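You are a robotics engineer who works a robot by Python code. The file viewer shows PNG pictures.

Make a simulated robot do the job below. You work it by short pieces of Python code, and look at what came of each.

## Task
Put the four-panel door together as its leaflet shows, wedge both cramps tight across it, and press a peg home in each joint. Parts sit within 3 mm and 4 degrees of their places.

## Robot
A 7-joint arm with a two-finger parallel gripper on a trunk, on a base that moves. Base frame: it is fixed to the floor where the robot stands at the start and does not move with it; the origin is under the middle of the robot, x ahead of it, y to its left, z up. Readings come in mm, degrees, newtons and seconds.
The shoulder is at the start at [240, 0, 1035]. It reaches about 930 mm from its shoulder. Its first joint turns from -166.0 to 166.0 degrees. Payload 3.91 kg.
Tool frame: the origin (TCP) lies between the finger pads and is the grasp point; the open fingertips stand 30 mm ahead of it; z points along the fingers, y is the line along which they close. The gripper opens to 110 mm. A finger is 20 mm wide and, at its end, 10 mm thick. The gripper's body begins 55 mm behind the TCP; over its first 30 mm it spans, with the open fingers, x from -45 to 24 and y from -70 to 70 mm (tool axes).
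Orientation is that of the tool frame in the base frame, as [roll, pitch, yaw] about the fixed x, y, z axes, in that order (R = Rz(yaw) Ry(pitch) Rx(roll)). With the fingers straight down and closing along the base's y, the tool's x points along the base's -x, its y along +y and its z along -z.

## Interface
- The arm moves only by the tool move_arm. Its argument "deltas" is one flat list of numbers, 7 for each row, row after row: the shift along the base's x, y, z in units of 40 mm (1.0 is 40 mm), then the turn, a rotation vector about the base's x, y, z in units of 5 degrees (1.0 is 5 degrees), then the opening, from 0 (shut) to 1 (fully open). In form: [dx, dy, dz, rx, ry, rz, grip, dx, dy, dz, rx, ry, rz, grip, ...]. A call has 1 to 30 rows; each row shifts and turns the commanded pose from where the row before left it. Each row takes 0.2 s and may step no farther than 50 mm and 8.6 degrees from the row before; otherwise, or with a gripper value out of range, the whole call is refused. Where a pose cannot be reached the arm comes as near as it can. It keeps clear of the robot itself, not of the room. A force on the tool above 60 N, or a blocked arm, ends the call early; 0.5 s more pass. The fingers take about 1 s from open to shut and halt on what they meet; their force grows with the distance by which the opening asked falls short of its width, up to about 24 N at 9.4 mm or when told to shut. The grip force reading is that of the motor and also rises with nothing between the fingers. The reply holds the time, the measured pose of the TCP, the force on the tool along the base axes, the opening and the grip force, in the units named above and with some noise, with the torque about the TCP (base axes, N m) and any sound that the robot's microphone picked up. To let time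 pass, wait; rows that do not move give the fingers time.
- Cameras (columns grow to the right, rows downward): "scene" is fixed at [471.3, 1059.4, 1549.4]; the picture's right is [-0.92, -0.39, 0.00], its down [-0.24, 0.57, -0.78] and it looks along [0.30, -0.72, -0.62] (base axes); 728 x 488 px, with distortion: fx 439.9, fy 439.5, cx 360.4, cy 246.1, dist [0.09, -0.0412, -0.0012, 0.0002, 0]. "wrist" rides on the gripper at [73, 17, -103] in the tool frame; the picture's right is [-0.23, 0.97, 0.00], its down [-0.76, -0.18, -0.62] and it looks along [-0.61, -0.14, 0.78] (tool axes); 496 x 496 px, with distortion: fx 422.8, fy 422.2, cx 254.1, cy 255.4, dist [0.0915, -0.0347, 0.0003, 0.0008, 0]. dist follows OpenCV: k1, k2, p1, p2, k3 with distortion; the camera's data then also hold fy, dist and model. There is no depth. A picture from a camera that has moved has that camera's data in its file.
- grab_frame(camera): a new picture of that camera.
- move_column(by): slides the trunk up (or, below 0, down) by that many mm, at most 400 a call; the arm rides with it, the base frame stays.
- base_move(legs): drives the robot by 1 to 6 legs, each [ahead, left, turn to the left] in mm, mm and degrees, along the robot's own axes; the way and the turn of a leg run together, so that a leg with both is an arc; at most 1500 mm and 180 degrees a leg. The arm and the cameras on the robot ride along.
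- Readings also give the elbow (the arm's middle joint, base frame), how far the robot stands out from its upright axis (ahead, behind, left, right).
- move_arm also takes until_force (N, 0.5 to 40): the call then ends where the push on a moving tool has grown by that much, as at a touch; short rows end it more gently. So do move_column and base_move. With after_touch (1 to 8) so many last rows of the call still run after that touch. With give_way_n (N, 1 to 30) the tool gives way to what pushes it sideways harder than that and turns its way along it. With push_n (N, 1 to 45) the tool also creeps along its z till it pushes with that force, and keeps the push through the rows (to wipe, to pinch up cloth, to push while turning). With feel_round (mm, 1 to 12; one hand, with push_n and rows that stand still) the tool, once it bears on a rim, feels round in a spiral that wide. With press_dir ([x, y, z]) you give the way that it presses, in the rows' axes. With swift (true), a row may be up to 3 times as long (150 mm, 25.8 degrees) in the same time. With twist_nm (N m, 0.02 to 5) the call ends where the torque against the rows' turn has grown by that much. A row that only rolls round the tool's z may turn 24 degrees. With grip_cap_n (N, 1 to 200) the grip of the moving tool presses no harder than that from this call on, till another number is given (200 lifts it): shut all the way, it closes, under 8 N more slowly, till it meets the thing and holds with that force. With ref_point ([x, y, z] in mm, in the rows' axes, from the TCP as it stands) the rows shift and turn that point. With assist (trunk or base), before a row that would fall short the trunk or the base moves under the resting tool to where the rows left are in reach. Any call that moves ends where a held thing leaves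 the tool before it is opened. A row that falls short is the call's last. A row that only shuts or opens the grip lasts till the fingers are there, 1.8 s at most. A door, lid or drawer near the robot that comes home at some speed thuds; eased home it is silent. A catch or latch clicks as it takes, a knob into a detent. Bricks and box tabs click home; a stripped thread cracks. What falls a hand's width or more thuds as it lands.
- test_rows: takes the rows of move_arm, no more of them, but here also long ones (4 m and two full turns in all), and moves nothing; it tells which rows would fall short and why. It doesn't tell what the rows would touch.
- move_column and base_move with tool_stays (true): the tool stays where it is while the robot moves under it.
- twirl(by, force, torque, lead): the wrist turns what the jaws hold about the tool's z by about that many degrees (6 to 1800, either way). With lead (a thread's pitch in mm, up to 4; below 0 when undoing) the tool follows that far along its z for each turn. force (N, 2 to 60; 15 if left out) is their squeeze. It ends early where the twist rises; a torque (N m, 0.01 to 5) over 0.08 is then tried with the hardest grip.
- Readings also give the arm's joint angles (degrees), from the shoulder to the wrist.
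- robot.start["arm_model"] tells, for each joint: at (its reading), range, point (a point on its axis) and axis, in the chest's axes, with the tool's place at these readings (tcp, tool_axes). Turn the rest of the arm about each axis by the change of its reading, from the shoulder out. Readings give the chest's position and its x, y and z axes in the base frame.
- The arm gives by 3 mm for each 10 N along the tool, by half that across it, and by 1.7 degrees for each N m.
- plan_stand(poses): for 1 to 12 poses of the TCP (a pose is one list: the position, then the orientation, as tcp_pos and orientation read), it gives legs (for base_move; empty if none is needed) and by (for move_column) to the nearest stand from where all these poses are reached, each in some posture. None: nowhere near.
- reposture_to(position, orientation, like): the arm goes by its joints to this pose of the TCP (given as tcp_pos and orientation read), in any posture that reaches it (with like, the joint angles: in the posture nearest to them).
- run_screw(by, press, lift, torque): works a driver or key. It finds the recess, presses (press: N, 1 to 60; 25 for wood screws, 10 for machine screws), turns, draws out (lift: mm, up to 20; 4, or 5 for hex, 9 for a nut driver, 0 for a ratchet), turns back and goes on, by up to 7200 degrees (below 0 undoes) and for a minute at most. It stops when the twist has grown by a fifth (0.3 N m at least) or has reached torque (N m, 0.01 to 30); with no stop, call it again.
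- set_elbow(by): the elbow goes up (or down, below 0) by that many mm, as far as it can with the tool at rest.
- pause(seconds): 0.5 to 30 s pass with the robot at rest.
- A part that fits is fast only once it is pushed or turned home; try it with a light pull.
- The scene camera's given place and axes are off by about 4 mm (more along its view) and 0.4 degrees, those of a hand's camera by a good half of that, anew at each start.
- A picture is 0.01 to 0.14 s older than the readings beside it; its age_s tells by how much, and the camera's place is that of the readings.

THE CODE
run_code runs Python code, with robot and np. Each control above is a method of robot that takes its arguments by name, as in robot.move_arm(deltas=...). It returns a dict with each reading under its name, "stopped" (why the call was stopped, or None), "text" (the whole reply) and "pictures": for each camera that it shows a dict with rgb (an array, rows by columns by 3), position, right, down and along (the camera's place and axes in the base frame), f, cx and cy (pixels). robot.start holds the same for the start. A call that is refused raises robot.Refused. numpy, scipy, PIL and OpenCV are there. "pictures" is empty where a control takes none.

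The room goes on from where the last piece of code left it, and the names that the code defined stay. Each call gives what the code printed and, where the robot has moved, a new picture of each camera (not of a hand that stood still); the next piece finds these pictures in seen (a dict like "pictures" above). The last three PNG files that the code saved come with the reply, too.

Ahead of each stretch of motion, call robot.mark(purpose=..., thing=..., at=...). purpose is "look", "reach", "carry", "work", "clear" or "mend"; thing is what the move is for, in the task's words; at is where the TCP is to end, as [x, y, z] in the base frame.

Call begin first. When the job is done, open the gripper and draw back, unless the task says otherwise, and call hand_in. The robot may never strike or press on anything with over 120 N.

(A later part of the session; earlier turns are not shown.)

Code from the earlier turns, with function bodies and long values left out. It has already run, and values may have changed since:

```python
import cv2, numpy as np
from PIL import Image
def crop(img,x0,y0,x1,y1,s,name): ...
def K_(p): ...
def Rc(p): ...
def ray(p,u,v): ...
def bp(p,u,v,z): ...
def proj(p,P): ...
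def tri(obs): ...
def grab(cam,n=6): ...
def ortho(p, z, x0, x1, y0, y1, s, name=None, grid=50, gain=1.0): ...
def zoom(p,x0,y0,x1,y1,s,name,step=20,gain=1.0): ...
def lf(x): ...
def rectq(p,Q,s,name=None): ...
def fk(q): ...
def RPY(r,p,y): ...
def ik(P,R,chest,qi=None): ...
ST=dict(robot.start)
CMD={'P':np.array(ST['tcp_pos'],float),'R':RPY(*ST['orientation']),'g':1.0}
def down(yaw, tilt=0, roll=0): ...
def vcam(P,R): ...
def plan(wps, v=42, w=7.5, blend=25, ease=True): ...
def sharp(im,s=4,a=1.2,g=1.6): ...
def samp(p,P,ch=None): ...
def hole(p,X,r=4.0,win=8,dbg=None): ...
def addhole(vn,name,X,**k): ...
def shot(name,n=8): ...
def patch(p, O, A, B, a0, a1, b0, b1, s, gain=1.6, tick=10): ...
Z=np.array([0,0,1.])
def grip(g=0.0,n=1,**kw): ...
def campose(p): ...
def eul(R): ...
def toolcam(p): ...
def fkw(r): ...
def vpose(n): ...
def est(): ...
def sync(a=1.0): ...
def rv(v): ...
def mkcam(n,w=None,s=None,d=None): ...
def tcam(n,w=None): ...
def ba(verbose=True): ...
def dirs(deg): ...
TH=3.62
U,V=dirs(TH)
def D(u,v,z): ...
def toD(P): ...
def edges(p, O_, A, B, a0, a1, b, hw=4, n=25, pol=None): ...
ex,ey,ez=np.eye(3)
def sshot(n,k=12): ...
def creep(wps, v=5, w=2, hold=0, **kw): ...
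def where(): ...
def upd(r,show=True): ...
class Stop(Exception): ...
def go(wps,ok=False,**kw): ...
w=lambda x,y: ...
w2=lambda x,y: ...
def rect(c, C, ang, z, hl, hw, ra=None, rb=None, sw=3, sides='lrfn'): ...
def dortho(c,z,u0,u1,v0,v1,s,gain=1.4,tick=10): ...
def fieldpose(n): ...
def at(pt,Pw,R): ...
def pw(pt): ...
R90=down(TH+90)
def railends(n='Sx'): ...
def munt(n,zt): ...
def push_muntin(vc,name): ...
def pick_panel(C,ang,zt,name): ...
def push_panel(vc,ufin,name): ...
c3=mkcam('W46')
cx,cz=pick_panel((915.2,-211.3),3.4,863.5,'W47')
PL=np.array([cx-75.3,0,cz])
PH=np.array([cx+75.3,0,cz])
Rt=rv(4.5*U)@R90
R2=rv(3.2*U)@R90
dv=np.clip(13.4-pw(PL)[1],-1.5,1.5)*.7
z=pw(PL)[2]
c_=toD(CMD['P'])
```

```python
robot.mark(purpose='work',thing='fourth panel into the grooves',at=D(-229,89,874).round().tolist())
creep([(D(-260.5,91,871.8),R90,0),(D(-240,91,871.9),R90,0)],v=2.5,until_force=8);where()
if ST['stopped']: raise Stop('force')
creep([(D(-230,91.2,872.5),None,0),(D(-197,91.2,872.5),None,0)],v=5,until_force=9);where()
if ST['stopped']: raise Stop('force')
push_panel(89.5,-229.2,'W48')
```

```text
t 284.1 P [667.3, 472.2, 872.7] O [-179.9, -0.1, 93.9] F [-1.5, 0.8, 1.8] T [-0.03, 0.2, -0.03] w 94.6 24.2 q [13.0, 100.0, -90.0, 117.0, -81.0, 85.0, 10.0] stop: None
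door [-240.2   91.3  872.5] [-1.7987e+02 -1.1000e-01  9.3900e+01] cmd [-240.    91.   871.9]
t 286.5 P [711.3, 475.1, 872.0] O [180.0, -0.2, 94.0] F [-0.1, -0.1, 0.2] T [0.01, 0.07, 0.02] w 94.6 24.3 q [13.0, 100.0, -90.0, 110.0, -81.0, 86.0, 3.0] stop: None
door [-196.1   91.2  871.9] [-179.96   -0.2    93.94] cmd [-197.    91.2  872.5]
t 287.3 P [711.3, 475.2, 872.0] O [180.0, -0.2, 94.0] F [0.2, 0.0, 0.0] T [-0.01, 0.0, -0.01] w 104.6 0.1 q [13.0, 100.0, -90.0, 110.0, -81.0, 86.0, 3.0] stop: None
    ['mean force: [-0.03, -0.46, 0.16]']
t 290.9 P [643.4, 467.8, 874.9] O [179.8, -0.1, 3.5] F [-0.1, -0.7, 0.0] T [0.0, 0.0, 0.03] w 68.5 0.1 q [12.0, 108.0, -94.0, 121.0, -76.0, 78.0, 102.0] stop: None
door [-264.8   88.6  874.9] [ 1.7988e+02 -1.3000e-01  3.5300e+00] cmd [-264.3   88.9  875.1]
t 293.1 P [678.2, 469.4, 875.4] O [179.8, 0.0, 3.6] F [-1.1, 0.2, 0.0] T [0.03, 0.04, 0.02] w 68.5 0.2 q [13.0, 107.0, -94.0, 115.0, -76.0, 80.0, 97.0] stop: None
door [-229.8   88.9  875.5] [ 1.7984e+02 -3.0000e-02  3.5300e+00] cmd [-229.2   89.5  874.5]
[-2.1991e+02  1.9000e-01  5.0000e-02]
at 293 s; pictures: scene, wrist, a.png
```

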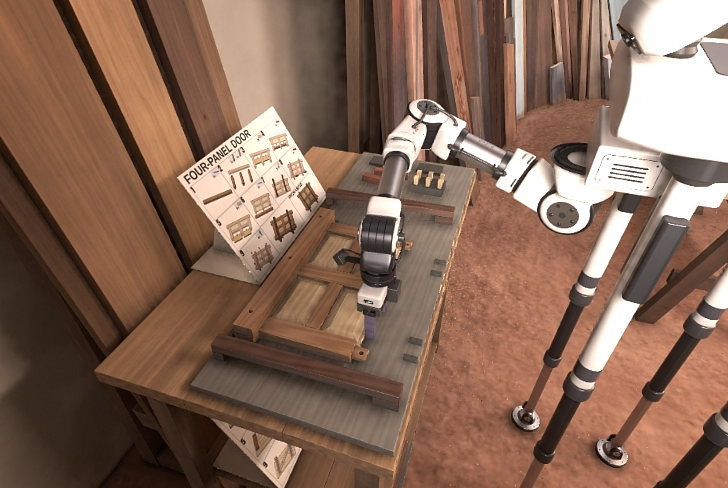

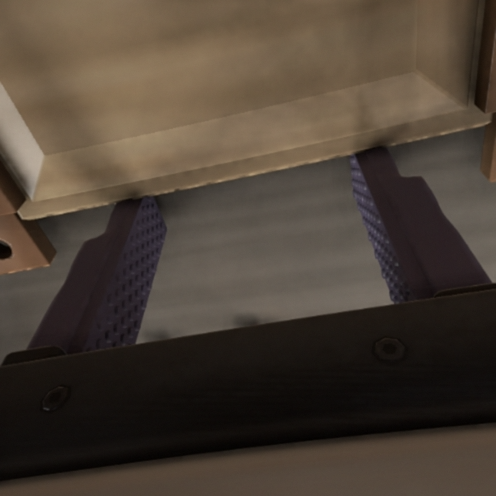

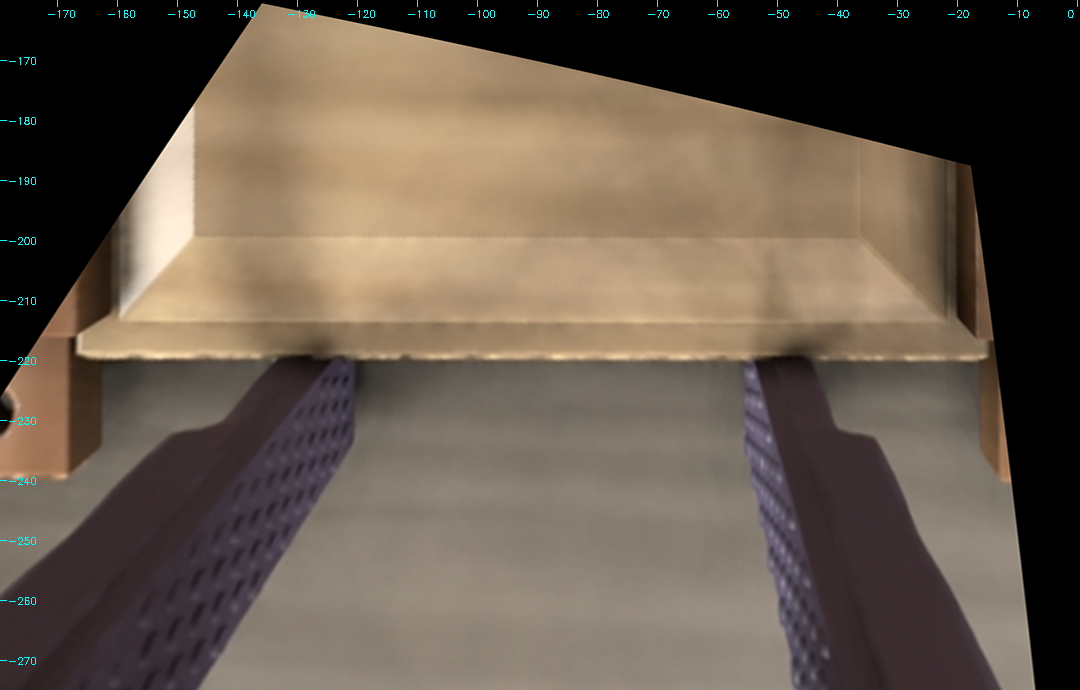

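```python
creep([(D(-227,89.5,874.5),None,None)],v=1.2,hold=1);where()
shot('W49');c=mkcam('W49')
Image.fromarray(dortho(c,853.5,-250,-190,0,180,6,gain=1.5)).save('a.png')
robot.mark(purpose='reach',thing='second stile',at=[918,396,896])
sync(.7)
go([(D(-234,89.5,887),None,.62),(D(-225,80,945),None,.62),(D(-120,30,975),down(50),.62),(D(3,0,975),down(TH+90),.62)],v=42,w=8,hold=1)
shot('W50');c=mkcam('W50');railends()
Image.fromarray(dortho(c,887,-60,60,-130,60,6,gain=1.5)).save('b.png')
print(toD(hole(c,D(11,0,887))[0]),edges(c,D(0,0,887),V,U,-100,35,27),edges(c,D(0,0,887),V,U,-100,35,-15))
```

```text
t 294.0 P [681.1, 471.9, 875.4] O [179.8, 0.0, 3.6] F [-1.4, -0.2, 0.9] T [-0.05, 0.03, 0.03] w 68.6 0.2 q [13.0, 107.0, -94.0, 115.0, -76.0, 80.0, 97.0] stop: None
door [-227.1   90.1  875.3] [ 1.7986e+02 -3.0000e-02  3.5800e+00] cmd [-227.    89.5  874.5]
t 297.5 P [918.3, 398.6, 974.3] O [179.9, 0.4, 93.7] F [0.0, 0.0, 0.2] T [-0.01, 0.03, -0.01] w 68.5 0.0 q [14.0, 102.0, -83.0, 73.0, -81.0, 100.0, -33.0] stop: None
rail ends [[-227.5, 180.2], [-227.8, 0.8], [-228.1, -178.1]]
[ 10.92987078  -0.95445051 887.        ] [2.705e+01 1.500e-01 2.000e-02] [-14.95   0.21   0.05]
at 298 s; pictures: scene, wrist, a.png, b.png
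```

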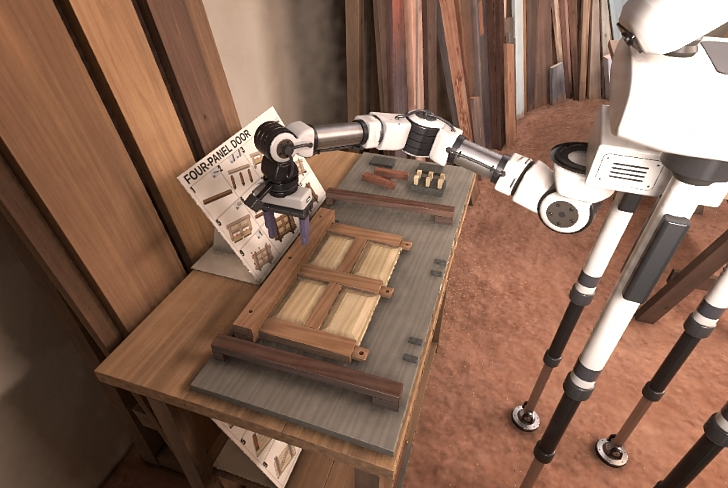

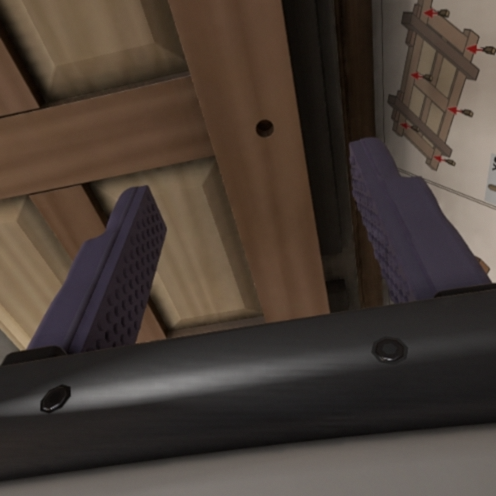

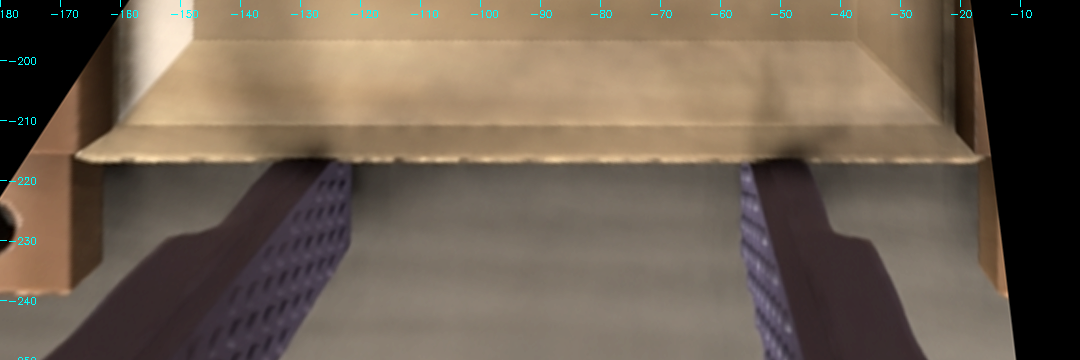

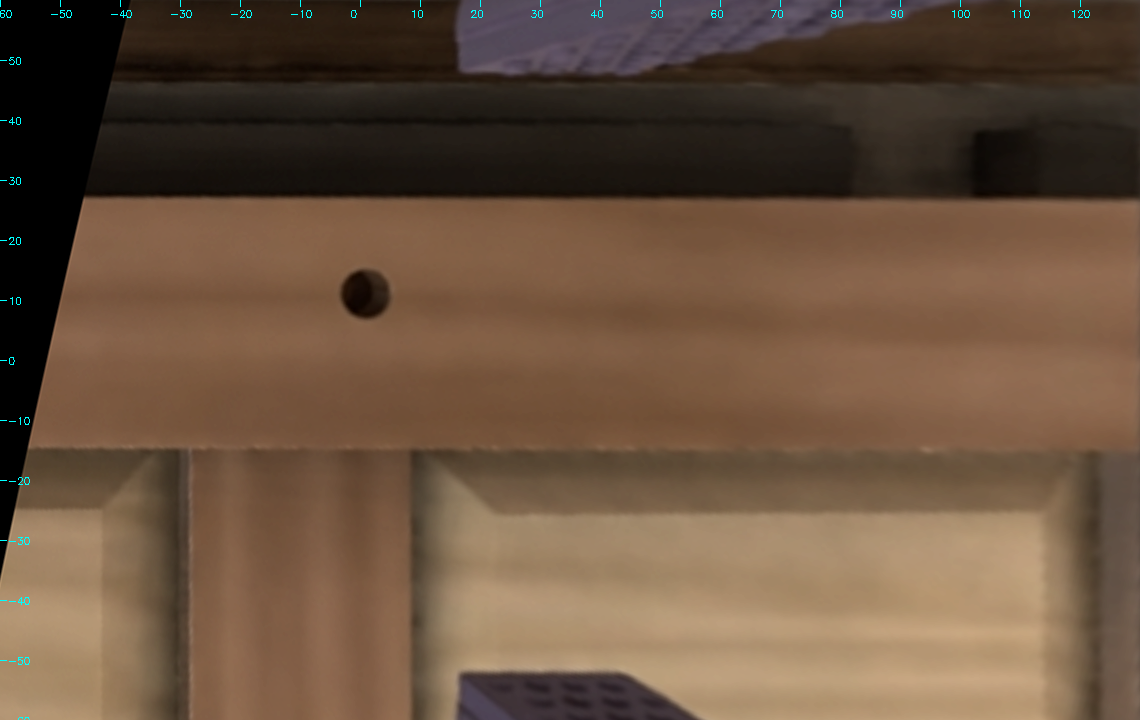

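```python
sync(.7)
go([(D(6,-0.6,940),down(93.45),.55),(D(6,-0.6,919),None,.55)],v=26)
sync(.7);where()
creep([(D(6,-0.6,910.3),down(93.45),.55)],v=3,hold=1,until_force=5);where()
shot('W51');c=mkcam('W51');print(toD(hole(c,D(11,0,887))[0]),edges(c,D(0,0,887),V,U,-30,45,27),edges(c,D(0,0,887),V,U,-30,45,-15))
```

```text
t 299.0 P [918.3, 396.0, 918.9] O [-180.0, 0.1, 93.7] F [0.4, -0.3, -0.2] T [0.01, -0.02, 0.02] w 60.5 0.0 q [15.0, 97.0, -86.0, 77.0, -84.0, 96.0, -32.0] stop: None
door [ 5.300e+00 -6.000e-01  9.191e+02] [-1.7994e+02  1.5000e-01  9.3660e+01] cmd [ 5.500e+00 -6.000e-01  9.191e+02]
t 300.0 P [918.0, 395.1, 909.2] O [-179.8, -0.4, 93.2] F [0.4, -1.3, 0.4] T [0.03, 0.02, -0.01] w 60.5 0.1 q [16.0, 97.0, -86.0, 77.0, -84.0, 95.0, -31.0] stop: None
door [  5.2  -1.6 908.8] [-179.79   -0.41   93.17] cmd [ 6.000e+00 -6.000e-01  9.103e+02]
[ 1.01698606e+01 -3.53683510e-01  8.87000000e+02] [2.613e+01 8.000e-02 2.000e-02] [-15.27  -0.2    0.11]
at 300 s; pictures: scene, wrist
```

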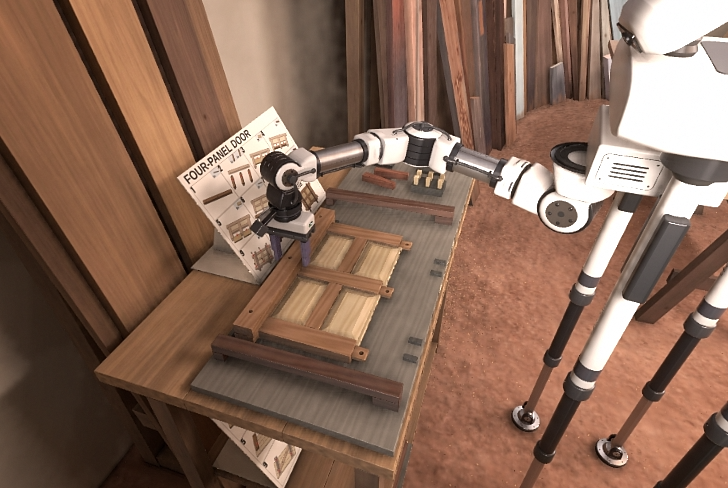

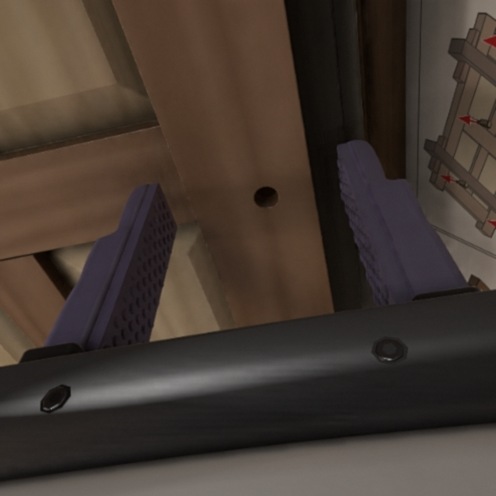

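```python
creep([(CMD['P']+1.2*Z+0.6*V+.3*U,rv(-.2*U)@down(93.55),.55)],v=3,hold=1);where()
grip(0,n=2);where();Pg,Rg=est()
shot('W52');t=tcam('W52');zt=Pg[2]-887
print(zt,hole(t,(0,5,zt))[0],edges(t,(0,0,zt),ex,ey,-30,45,21),edges(t,(0,0,zt),ex,ey,-30,45,-21))
```

```text
t 300.5 P [920.6, 396.8, 912.2] O [180.0, 0.1, 93.6] F [0.1, -1.1, 0.6] T [0.02, -0.02, -0.01] w 60.5 0.0 q [15.0, 97.0, -86.0, 77.0, -84.0, 95.0, -32.0] stop: None
door [ 7.300e+00 -2.000e-01  9.124e+02] [-1.7995e+02  1.1000e-01  9.3600e+01] cmd [  6.3   0.  911.5]
t 301.8 P [920.6, 396.6, 912.1] O [180.0, 0.1, 93.6] F [0.2, -0.3, -0.6] T [-0.01, 0.05, -0.01] w 41.9 24.1 q [15.0, 97.0, -86.0, 77.0, -84.0, 95.0, -32.0] stop: None
    ['mean force: [-0.27, -0.07, -0.22]']
door [ 7.300e+00 -4.000e-01  9.123e+02] [-1.7996e+02  1.3000e-01  9.3600e+01] cmd [  6.3   0.  911.5]
25.309217589604486 [-0.13962253  4.68370262 25.30921759] [20.76  0.26  0.05] [-21.3    0.25   0.11]
at 302 s; pictures: scene, wrist
```

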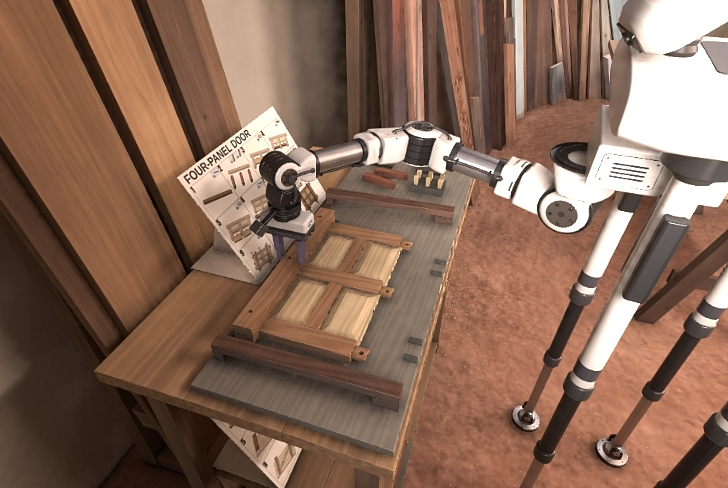

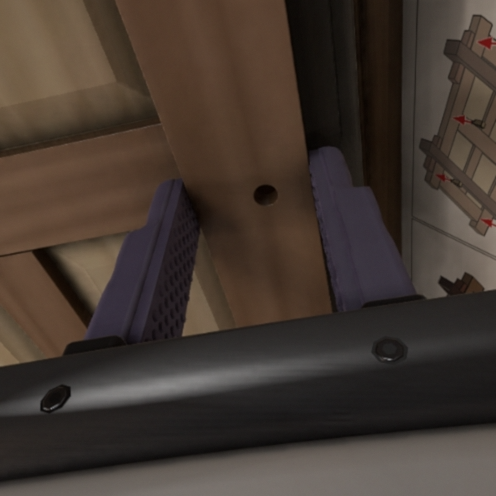

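```python
sync(.8)
robot.mark(purpose='carry',thing='second stile',at=D(-264,1,889).round().tolist())
go([(CMD['P']+8*Z,None,0)],v=4,hold=2);where()
shot('W53');t=tcam('W53')
print(hole(t,(0,5,zt))[0],edges(t,(0,0,zt),ex,ey,-30,45,21),edges(t,(0,0,zt),ex,ey,-30,45,-21))
```

```text
t 303.1 P [920.4, 396.0, 920.1] O [180.0, 0.1, 93.6] F [0.6, -0.8, -2.5] T [-0.01, 0.03, -0.03] w 41.9 24.1 q [15.0, 98.0, -86.0, 76.0, -84.0, 96.0, -32.0] stop: None
    ['mean force: [-0.01, 0.26, -2.6]']
door [  7.1  -1.  920. ] [-1.7994e+02  1.5000e-01  9.3590e+01] cmd [ 7.100e+00 -3.000e-01  9.201e+02]
[-0.1392285   4.67995687 25.30921759] [20.76  0.26  0.05] [-21.44   0.48   0.09]
at 303 s; pictures: scene, wrist
```

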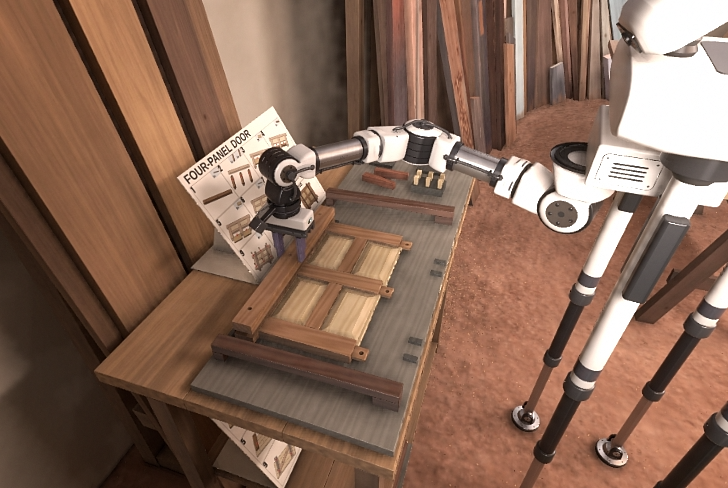

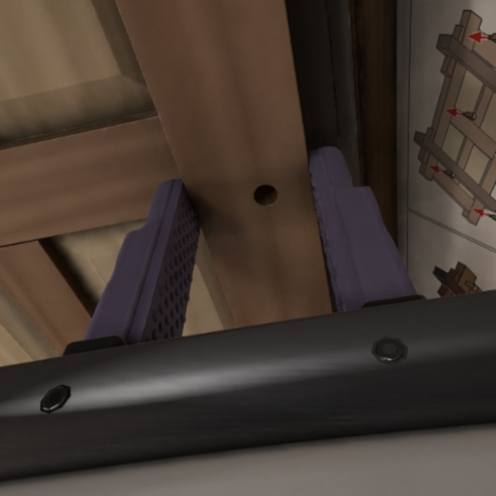

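```python
RS=down(93.75)
go([(D(-262,1,921),RS,0),(D(-267,1,914),None,0),(D(-267,1,893),None,0)],v=18,hold=1)
sync(.7);where()
creep([(D(-263.5,1,888.3),RS,0)],v=2,hold=2);where()
S=sshot('S13')
print([toD(hole(S,D(-258.5,v,863.3),win=4)[0]).round(1).tolist() for v in(179.7,1,-177.7)])
shot('W54');c=mkcam('W54');t=tcam('W54');print(hole(t,(0,5,zt))[0])
Image.fromarray(dortho(c,855,-295,-190,-60,70,8,gain=1.5)).save('a.png')
zoom(S,330,215,450,385,6,'b.png',gain=1.1);
```

```text
t 307.5 P [647.0, 377.6, 892.4] O [180.0, -0.3, 93.6] F [1.2, 0.0, -2.9] T [0.01, -0.01, 0.0] w 41.9 23.3 q [28.0, 97.0, -82.0, 131.0, -80.0, 91.0, 10.0] stop: None
door [-266.8   -1.8  892.4] [-179.94   -0.27   93.61] cmd [-266.8   -0.9  892.6]
t 308.6 P [650.1, 380.3, 889.5] O [-180.0, -0.3, 93.6] F [0.1, 1.2, -2.5] T [-0.06, 0.0, -0.03] w 41.9 24.4 q [28.0, 97.0, -83.0, 130.0, -80.0, 91.0, 9.0] stop: None
    ['mean force: [0.1, 0.24, -2.8]']
door [-263.7    0.9  889.4] [180.    -0.31  93.51] cmd [-263.5    1.   888.3]
[[-258.2, 179.1, 863.3], [-258.3, 0.5, 863.3], [-253.6, -179.9, 863.3]]
[-0.07680241  4.65682359 25.30921759]
at 309 s; pictures: scene, wrist, a.png, b.png
```

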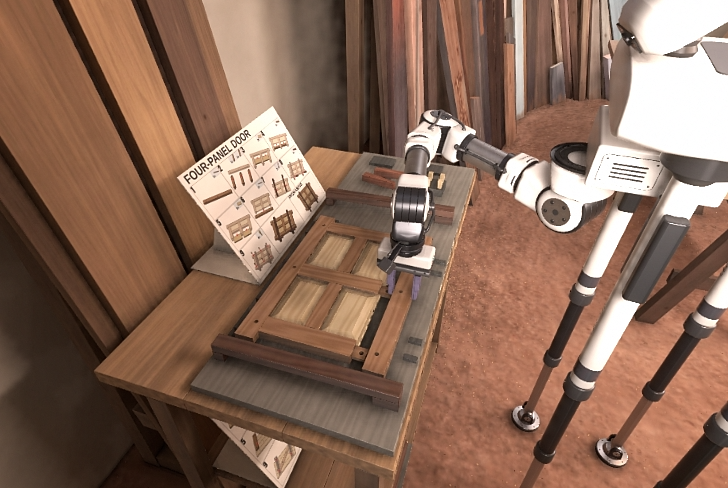

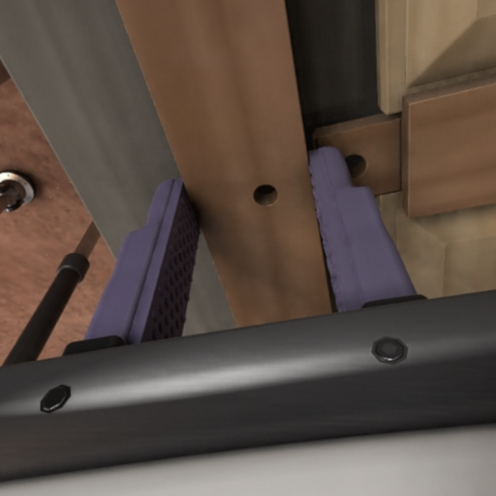

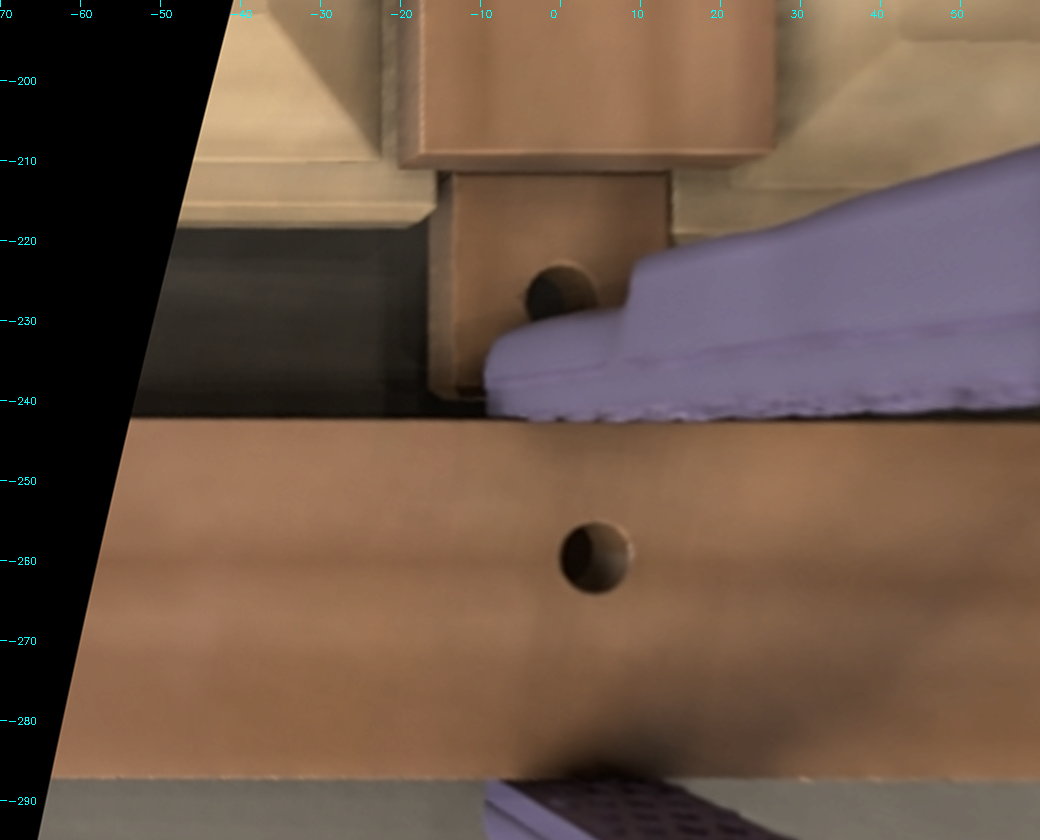

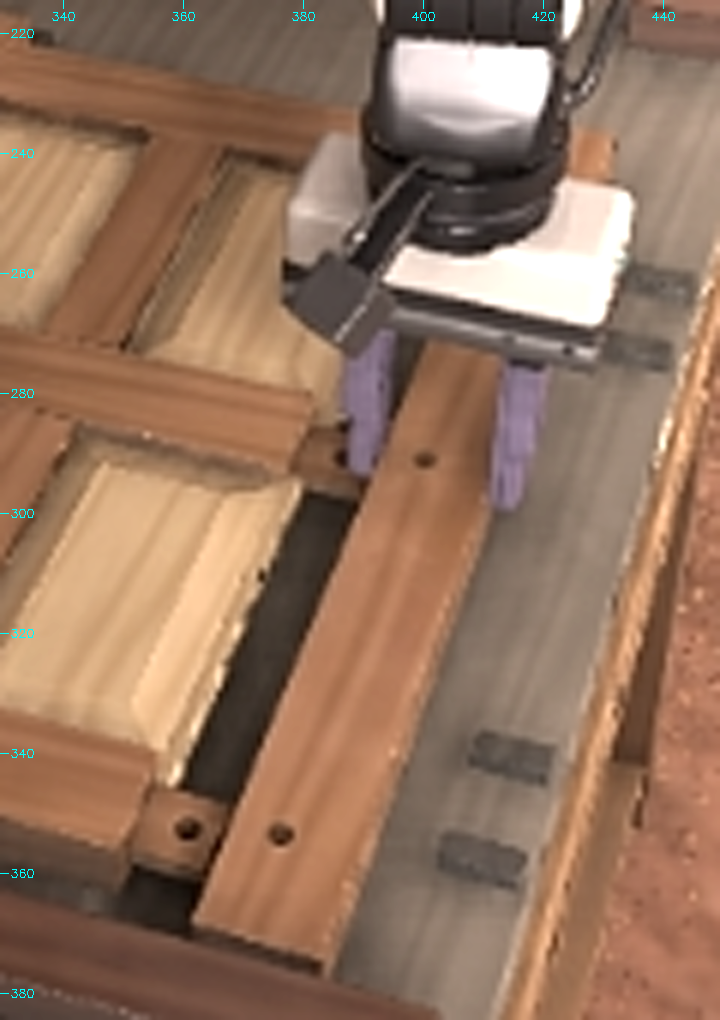

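```python
robot.mark(purpose='work',thing='second stile onto the tenons',at=D(-245,0.5,888).round().tolist())
creep([(D(-262.5,0.6,886.9),RS,0)],v=2,hold=2);where()
creep([(D(-244,0.6,886.9),RS,0)],v=1.6,until_force=8);where()
```

```text
t 309.3 P [649.7, 380.7, 887.6] O [180.0, -0.2, 93.7] F [-0.6, 1.1, 0.9] T [-0.1, 0.0, 0.0] w 41.9 24.4 q [28.0, 97.0, -83.0, 131.0, -80.0, 91.0, 9.0] stop: None
    ['mean force: [-0.1, 0.89, -0.35]']
door [-263.6    0.9  887.8] [-179.94   -0.2    93.6 ] cmd [-2.625e+02  6.000e-01  8.869e+02]
t 312.1 P [667.7, 382.6, 888.6] O [179.9, -0.1, 93.6] F [-1.2, 0.3, -3.1] T [0.2, 0.07, -0.03] w 41.9 24.0 q [28.0, 97.0, -83.0, 128.0, -81.0, 91.0, 7.0] stop: None
door [-245.9    2.2  888.1] [ 1.7995e+02 -5.0000e-02  9.3560e+01] cmd [-2.440e+02  6.000e-01  8.869e+02]
at 312 s; pictures: scene, wrist
```

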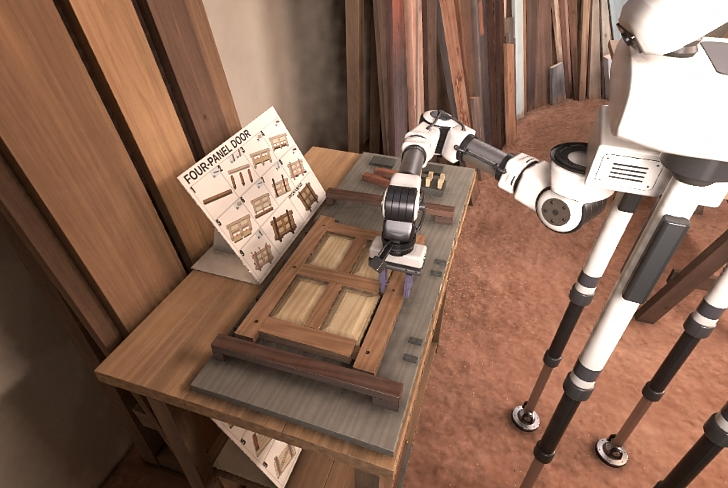

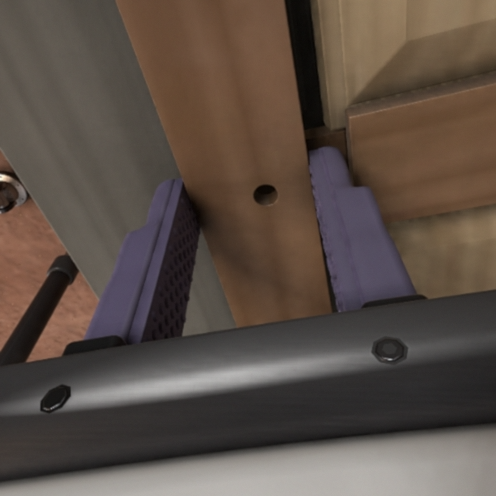

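```python
sync(.7);u,v,z=toD(CMD['P'])
grip(.435)
go([(D(u,v,903),None,.435),(D(u-15,v,907),None,.3),(D(-283,1,905),R90,0),(D(-285,1,898),R90,0),(D(-285,1,877),None,0)],v=13,hold=1)
sync(.6);where()
creep([(D(-257,1,876.5),R90,0)],v=2.5,until_force=18);where()
S=sshot('S14')
print([toD(hole(S,D(-227.5,v,863.3),win=4)[0]).round(1).tolist() for v in(179.7,1,-177.7)],[toD(hole(S,D(0,v,863.3),win=4)[0]).round(1).tolist() for v in(179.7,1,-177.7)])
```

```text
t 312.7 P [668.0, 382.6, 888.5] O [179.9, -0.1, 93.6] F [-1.0, -1.0, -0.5] T [0.04, 0.03, 0.02] w 47.5 0.0 q [28.0, 97.0, -83.0, 128.0, -81.0, 91.0, 7.0] stop: None
    ['mean force: [-0.57, 0.1, -0.78]']
t 314.8 P [630.2, 379.2, 876.8] O [179.9, -0.2, 93.5] F [-0.4, 0.2, -0.8] T [0.05, -0.04, -0.01] w 0.0 19.0 q [28.0, 97.0, -84.0, 134.0, -81.0, 89.0, 13.0] stop: None
door [-2.833e+02  8.000e-01  8.766e+02] [179.93  -0.18  93.48] cmd [-284.     0.9  876.8]
t 317.5 P [651.3, 381.5, 876.5] O [-179.6, 0.0, 93.7] F [-10.4, -3.0, -0.4] T [0.08, 0.24, -0.03] w 0.0 18.6 q [28.0, 96.0, -85.0, 130.0, -82.0, 90.0, 9.0] stop: None
door [-261.7    1.4  876.4] [-1.7959e+02  1.0000e-02  9.3640e+01] cmd [-257.     1.   876.5]
[[-227.2, 180.7, 863.3], [-227.2, 2.1, 863.3], [-230.7, -174.8, 863.3]] [[-0.0, 179.7, 863.3], [0.4, 1.1, 863.3], [0.5, -177.1, 863.3]]
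at 318 s; pictures: scene, wrist
```

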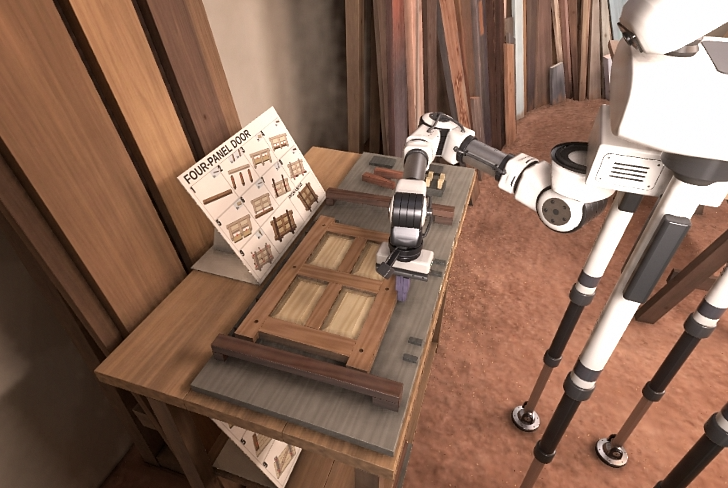

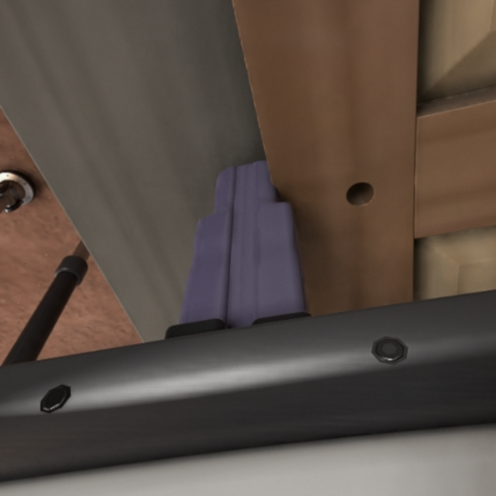

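```python
S=mkcam('S14')
Image.fromarray(np.hstack([dortho(S,884,-345,70,200,300,2.8,gain=1.5,tick=20),dortho(S,884,-345,70,-400,-290,2.8,gain=1.5,tick=20)])).save('a.png')
Cc=D(-143,252,884)
for nm,a,b,A_,B_,r in(('+v',15,0,U,V,(-160,160)),('-v',-15,0,U,V,(-160,160))):
    print(nm,edges(S,Cc,A_,B_,*r,a,hw=6))
print(edges(S,Cc,V,U,-8,8,182,hw=8),edges(S,Cc,V,U,-8,8,-182,hw=8))
```

```text
+v [17.63  1.15  0.7 ]
-v [-10.73   0.92   0.74]
[ 1.8297e+02 -1.8900e+00  1.2000e-01] [-1.8395e+02 -1.2540e+01  4.0000e-02]
at 318 s; pictures: a.png
```

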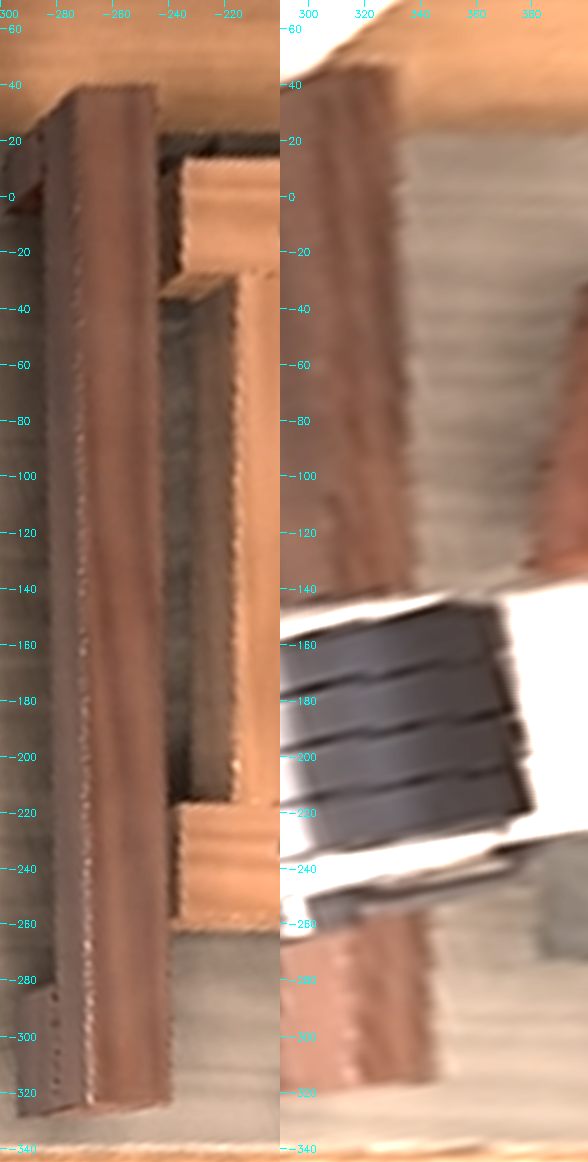

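```python
robot.mark(purpose='reach',thing='left cramp',at=D(-151,255.5,897).round().tolist())
CMD['P']=CMD['P']  # keep the commanded pose: the hand is pressing
go([(D(-268,1,878),None,0),(D(-270,10,930),None,.1),(D(-215,170,975),down(30),.5),(D(-170,255.5,985),down(4.5),.5)],v=40,w=8,hold=1)
shot('W55');c=mkcam('W55');S=sshot('S15')
print([toD(hole(S,D(-227.5,v,863.3),win=4)[0]).round(1).tolist() for v in(179.7,1,-177.7)],[toD(hole(S,D(0,v,863.3),win=4)[0]).round(1).tolist() for v in(179.7,1,-177.7)])
Image.fromarray(dortho(c,884,-335,-110,160,320,4.5,gain=1.7)).save('a.png')
Cc=D(-151,255.5,884);print(edges(c,Cc,U,V,-140,20,14.5,hw=3),edges(c,Cc,U,V,-140,20,-14.5,hw=3))
```

```text
t 320.9 P [726.1, 641.7, 984.4] O [179.7, 0.3, 4.8] F [0.5, 0.2, 0.2] T [0.02, 0.02, 0.02] w 55.0 0.1 q [-16.0, 110.0, -94.0, 72.0, -69.0, 93.0, 83.0] stop: None
[[-227.6, 180.7, 863.3], [-227.7, 2.1, 863.3], [-227.0, -176.7, 863.3]] [[-0.0, 179.8, 863.3], [5.1, 4.2, 863.3], [2.5, -181.5, 863.3]]
[13.42  0.25  0.32] [-14.94   0.31   0.52]
at 321 s; pictures: scene, wrist, a.png
```

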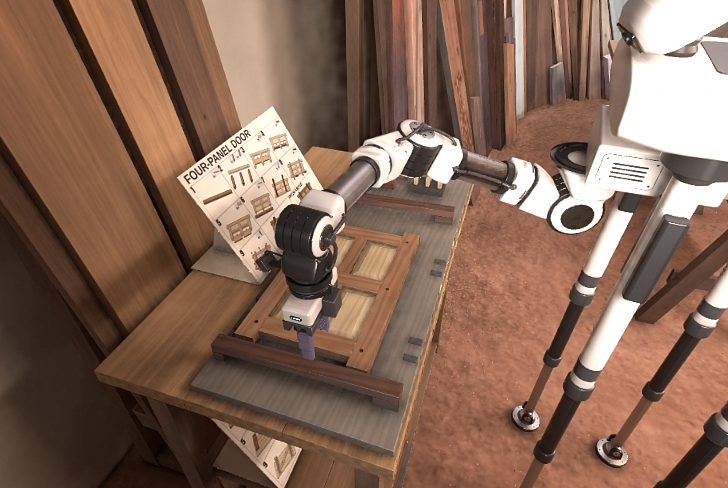

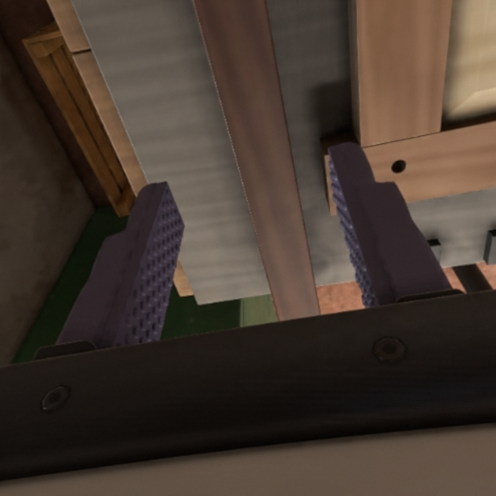

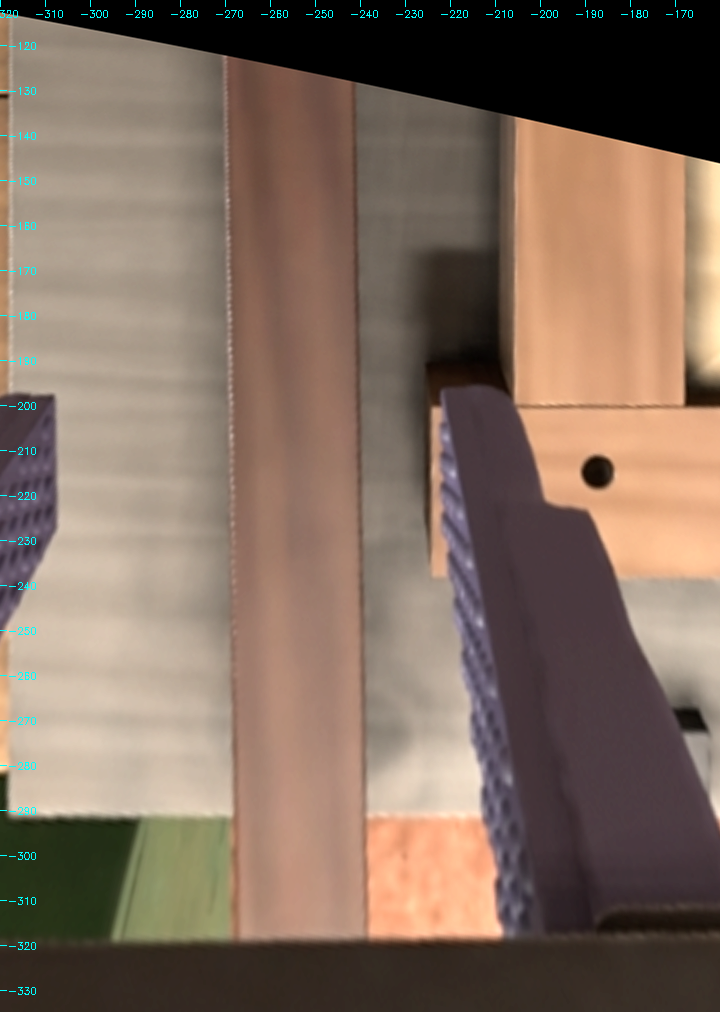

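```python
def pick_cramp(G,ang,name):
    sync(.7)
    go([((G[0],G[1],940),down(ang),.42),((G[0],G[1],904),None,.42)],v=28)
    sync(.6)
    creep([((G[0],G[1],897),down(ang),.42)],v=3.5,until_force=5)
    if ST['stopped']: raise Stop('touch')
    grip(0,n=2);where();Pg,Rg=est();zt=Pg[2]-884
    sync(.6);go([(CMD['P']+[0,0,20],None,0)],v=8,hold=2)
    shot(name);t=tcam(name)
    print(zt,edges(t,(0,0,zt),ex,ey,-30,48,14.5,hw=2.5),edges(t,(0,0,zt),ex,ey,-30,48,-14.5,hw=2.5))
    return Pg
Pg=pick_cramp(D(-151,255.5,0),4.3,'W56')
```

```text
t 322.5 P [746.2, 641.9, 902.8] O [179.8, -0.2, 4.3] F [0.6, 0.4, 0.3] T [0.01, 0.01, 0.0] w 46.4 0.1 q [-16.0, 104.0, -98.0, 73.0, -74.0, 87.0, 83.0] stop: None
t 323.2 P [747.5, 641.2, 898.2] O [-179.6, 0.0, 4.4] F [-0.5, 0.0, 0.0] T [0.01, 0.01, 0.02] w 46.4 0.1 q [-15.0, 104.0, -98.0, 74.0, -74.0, 86.0, 83.0] stop: None
t 324.2 P [747.4, 641.2, 898.2] O [-179.6, -0.1, 4.3] F [0.4, 1.1, 1.0] T [0.03, -0.03, 0.01] w 29.5 23.7 q [-15.0, 104.0, -98.0, 74.0, -74.0, 86.0, 83.0] stop: None
    ['mean force: [0.22, 0.33, 0.12]']
door [-150.4  255.1  898.2] [-1.7958e+02 -6.0000e-02  4.2500e+00] cmd [-151.   255.5  897. ]
t 325.7 P [747.4, 640.1, 916.9] O [-179.6, 0.0, 4.4] F [0.4, -0.9, -2.1] T [-0.01, 0.06, -0.01] w 29.5 24.2 q [-15.0, 106.0, -97.0, 73.0, -73.0, 87.0, 82.0] stop: None
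    ['mean force: [-0.02, -0.01, -2.09]']
14.204358329317415 [14.76  0.52  0.17] [-14.05   0.8    0.15]
at 326 s; pictures: scene, wrist
```

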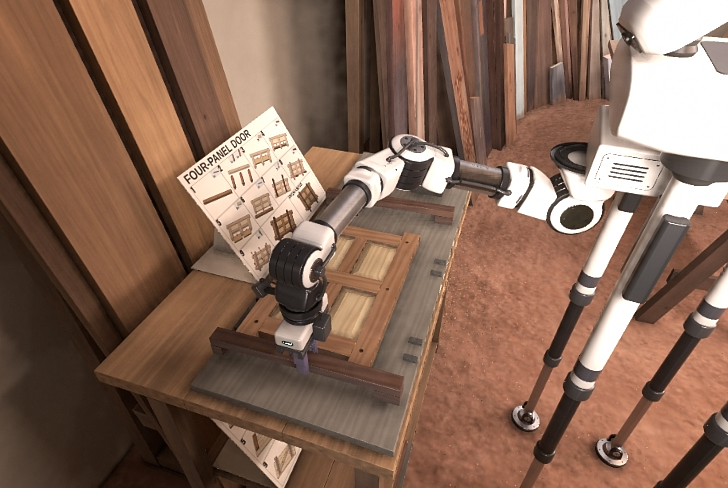

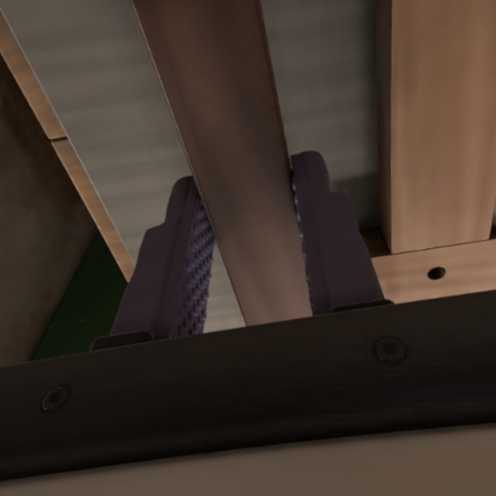

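```python
sync(.7)
robot.mark(purpose='carry',thing='left cramp',at=D(-143,131.5,900).round().tolist())
go([(D(-145,250,936),None,0),(D(-139.5,145,936),down(3.9),0),(D(-139.5,131.5,928),None,0),(D(-139.5,131.5,917),None,0)],v=22,hold=1)
sync(.7);where();P,R=est()
shot('W57');c=mkcam('W57');S=sshot('S16');zt=P[2]-14.2
Image.fromarray(dortho(S,zt,-345,70,80,180,3,gain=1.5,tick=20)).save('a.png')
Cc=D(-140,131.5,zt)
for r in((-175,-80),(70,180)): print([ (e[0]+np.mean(r)*np.radians(e[1])).round(2) for e in(edges(S,Cc,U,V,*r,15,hw=4),edges(S,Cc,U,V,*r,-15,hw=4))])
print(edges(c,Cc,U,V,-30,48,15,hw=2.5),edges(c,Cc,U,V,-30,48,-15,hw=2.5))
Image.fromarray(patch(tcam('W57'),(0,0,14.2),ey,ex,-30,30,-45,65,9,gain=2.2,tick=5)).save('b.png')
```

```text
t 327.9 P [765.2, 517.6, 917.6] O [179.9, 0.0, 3.9] F [-1.0, -1.2, -1.7] T [0.0, -0.02, 0.02] w 29.5 24.0 q [5.0, 108.0, -94.0, 94.0, -72.0, 85.0, 83.0] stop: None
door [-140.5  130.6  917.7] [1.7998e+02 1.0000e-02 3.8200e+00] cmd [-140.2  130.9  917.5]
[np.float64(12.7), np.float64(-15.63)]
[np.float64(15.5), np.float64(-13.59)]
[16.44 -0.06  0.12] [-15.19  -1.11   0.41]
at 328 s; pictures: scene, wrist, a.png, b.png
```

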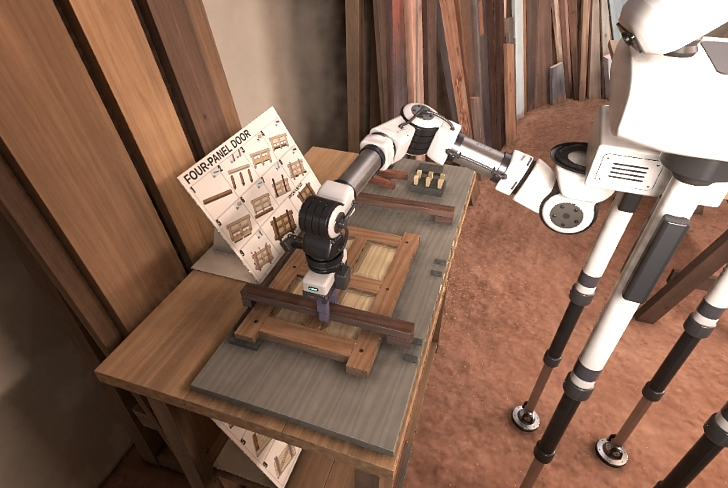

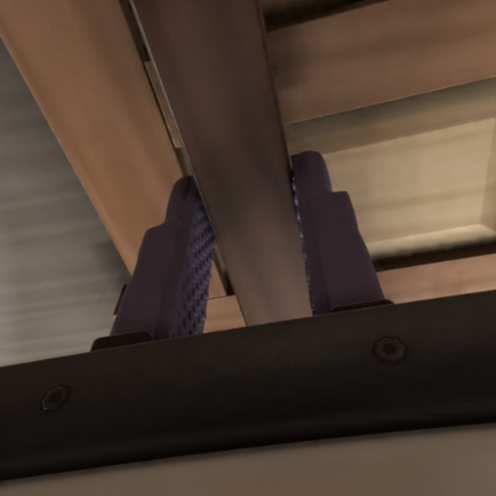

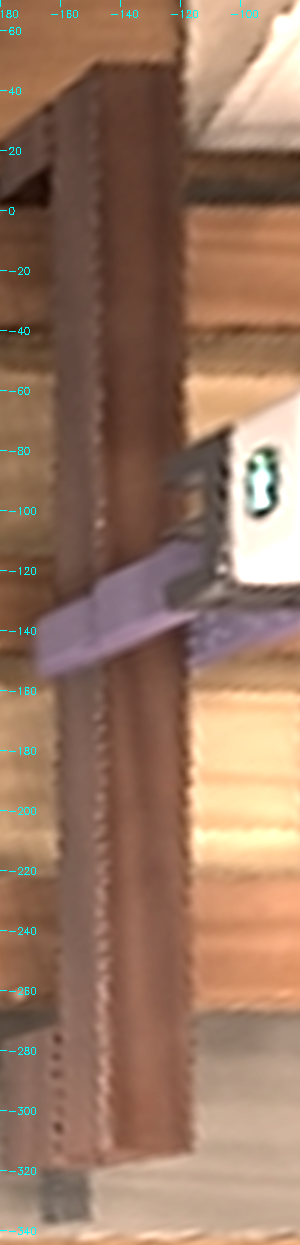

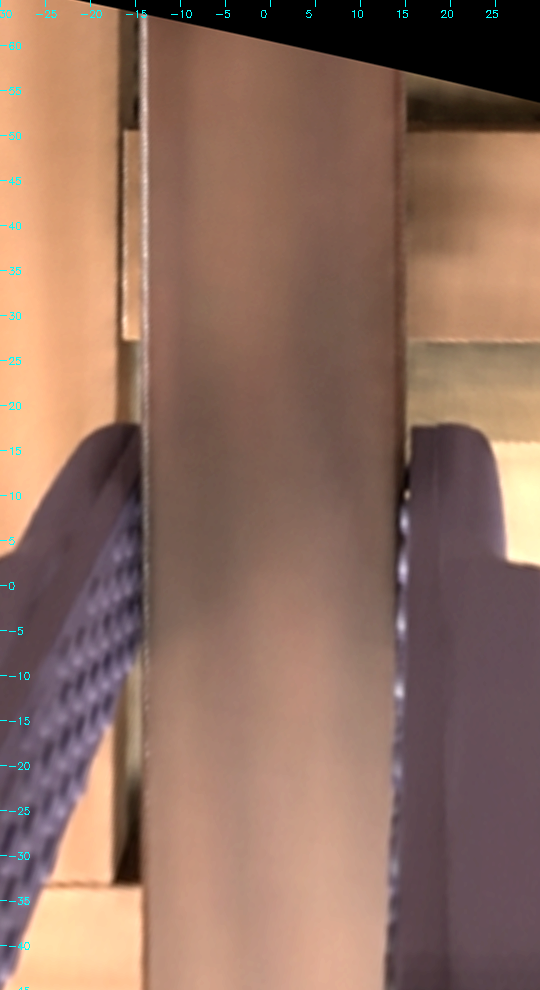

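```python
Rc1=down(3.35)
creep([(D(-139.5,131.5,914),Rc1,0),(D(-139.5,131.5,897),Rc1,0)],v=2.5,until_force=4);where()
S=sshot('S16');zoom(S,225,270,435,380,6,'b.png',gain=1.3);
```

```text
t 330.6 P [765.8, 518.3, 897.6] O [180.0, -0.1, 3.4] F [0.5, -0.2, 0.0] T [0.05, -0.03, 0.02] w 29.5 24.0 q [5.0, 107.0, -96.0, 94.0, -74.0, 83.0, 84.0] stop: stopped in row 9: the force on the tool changed by as much as was asked; the commanded pose now lies on the row's line, as far along as the tool got
door [-139.9  131.9  898.1] [-1.7996e+02 -1.0000e-01  3.3600e+00] cmd [-139.9  131.9  898.1]
at 331 s; pictures: scene, wrist, b.png
```

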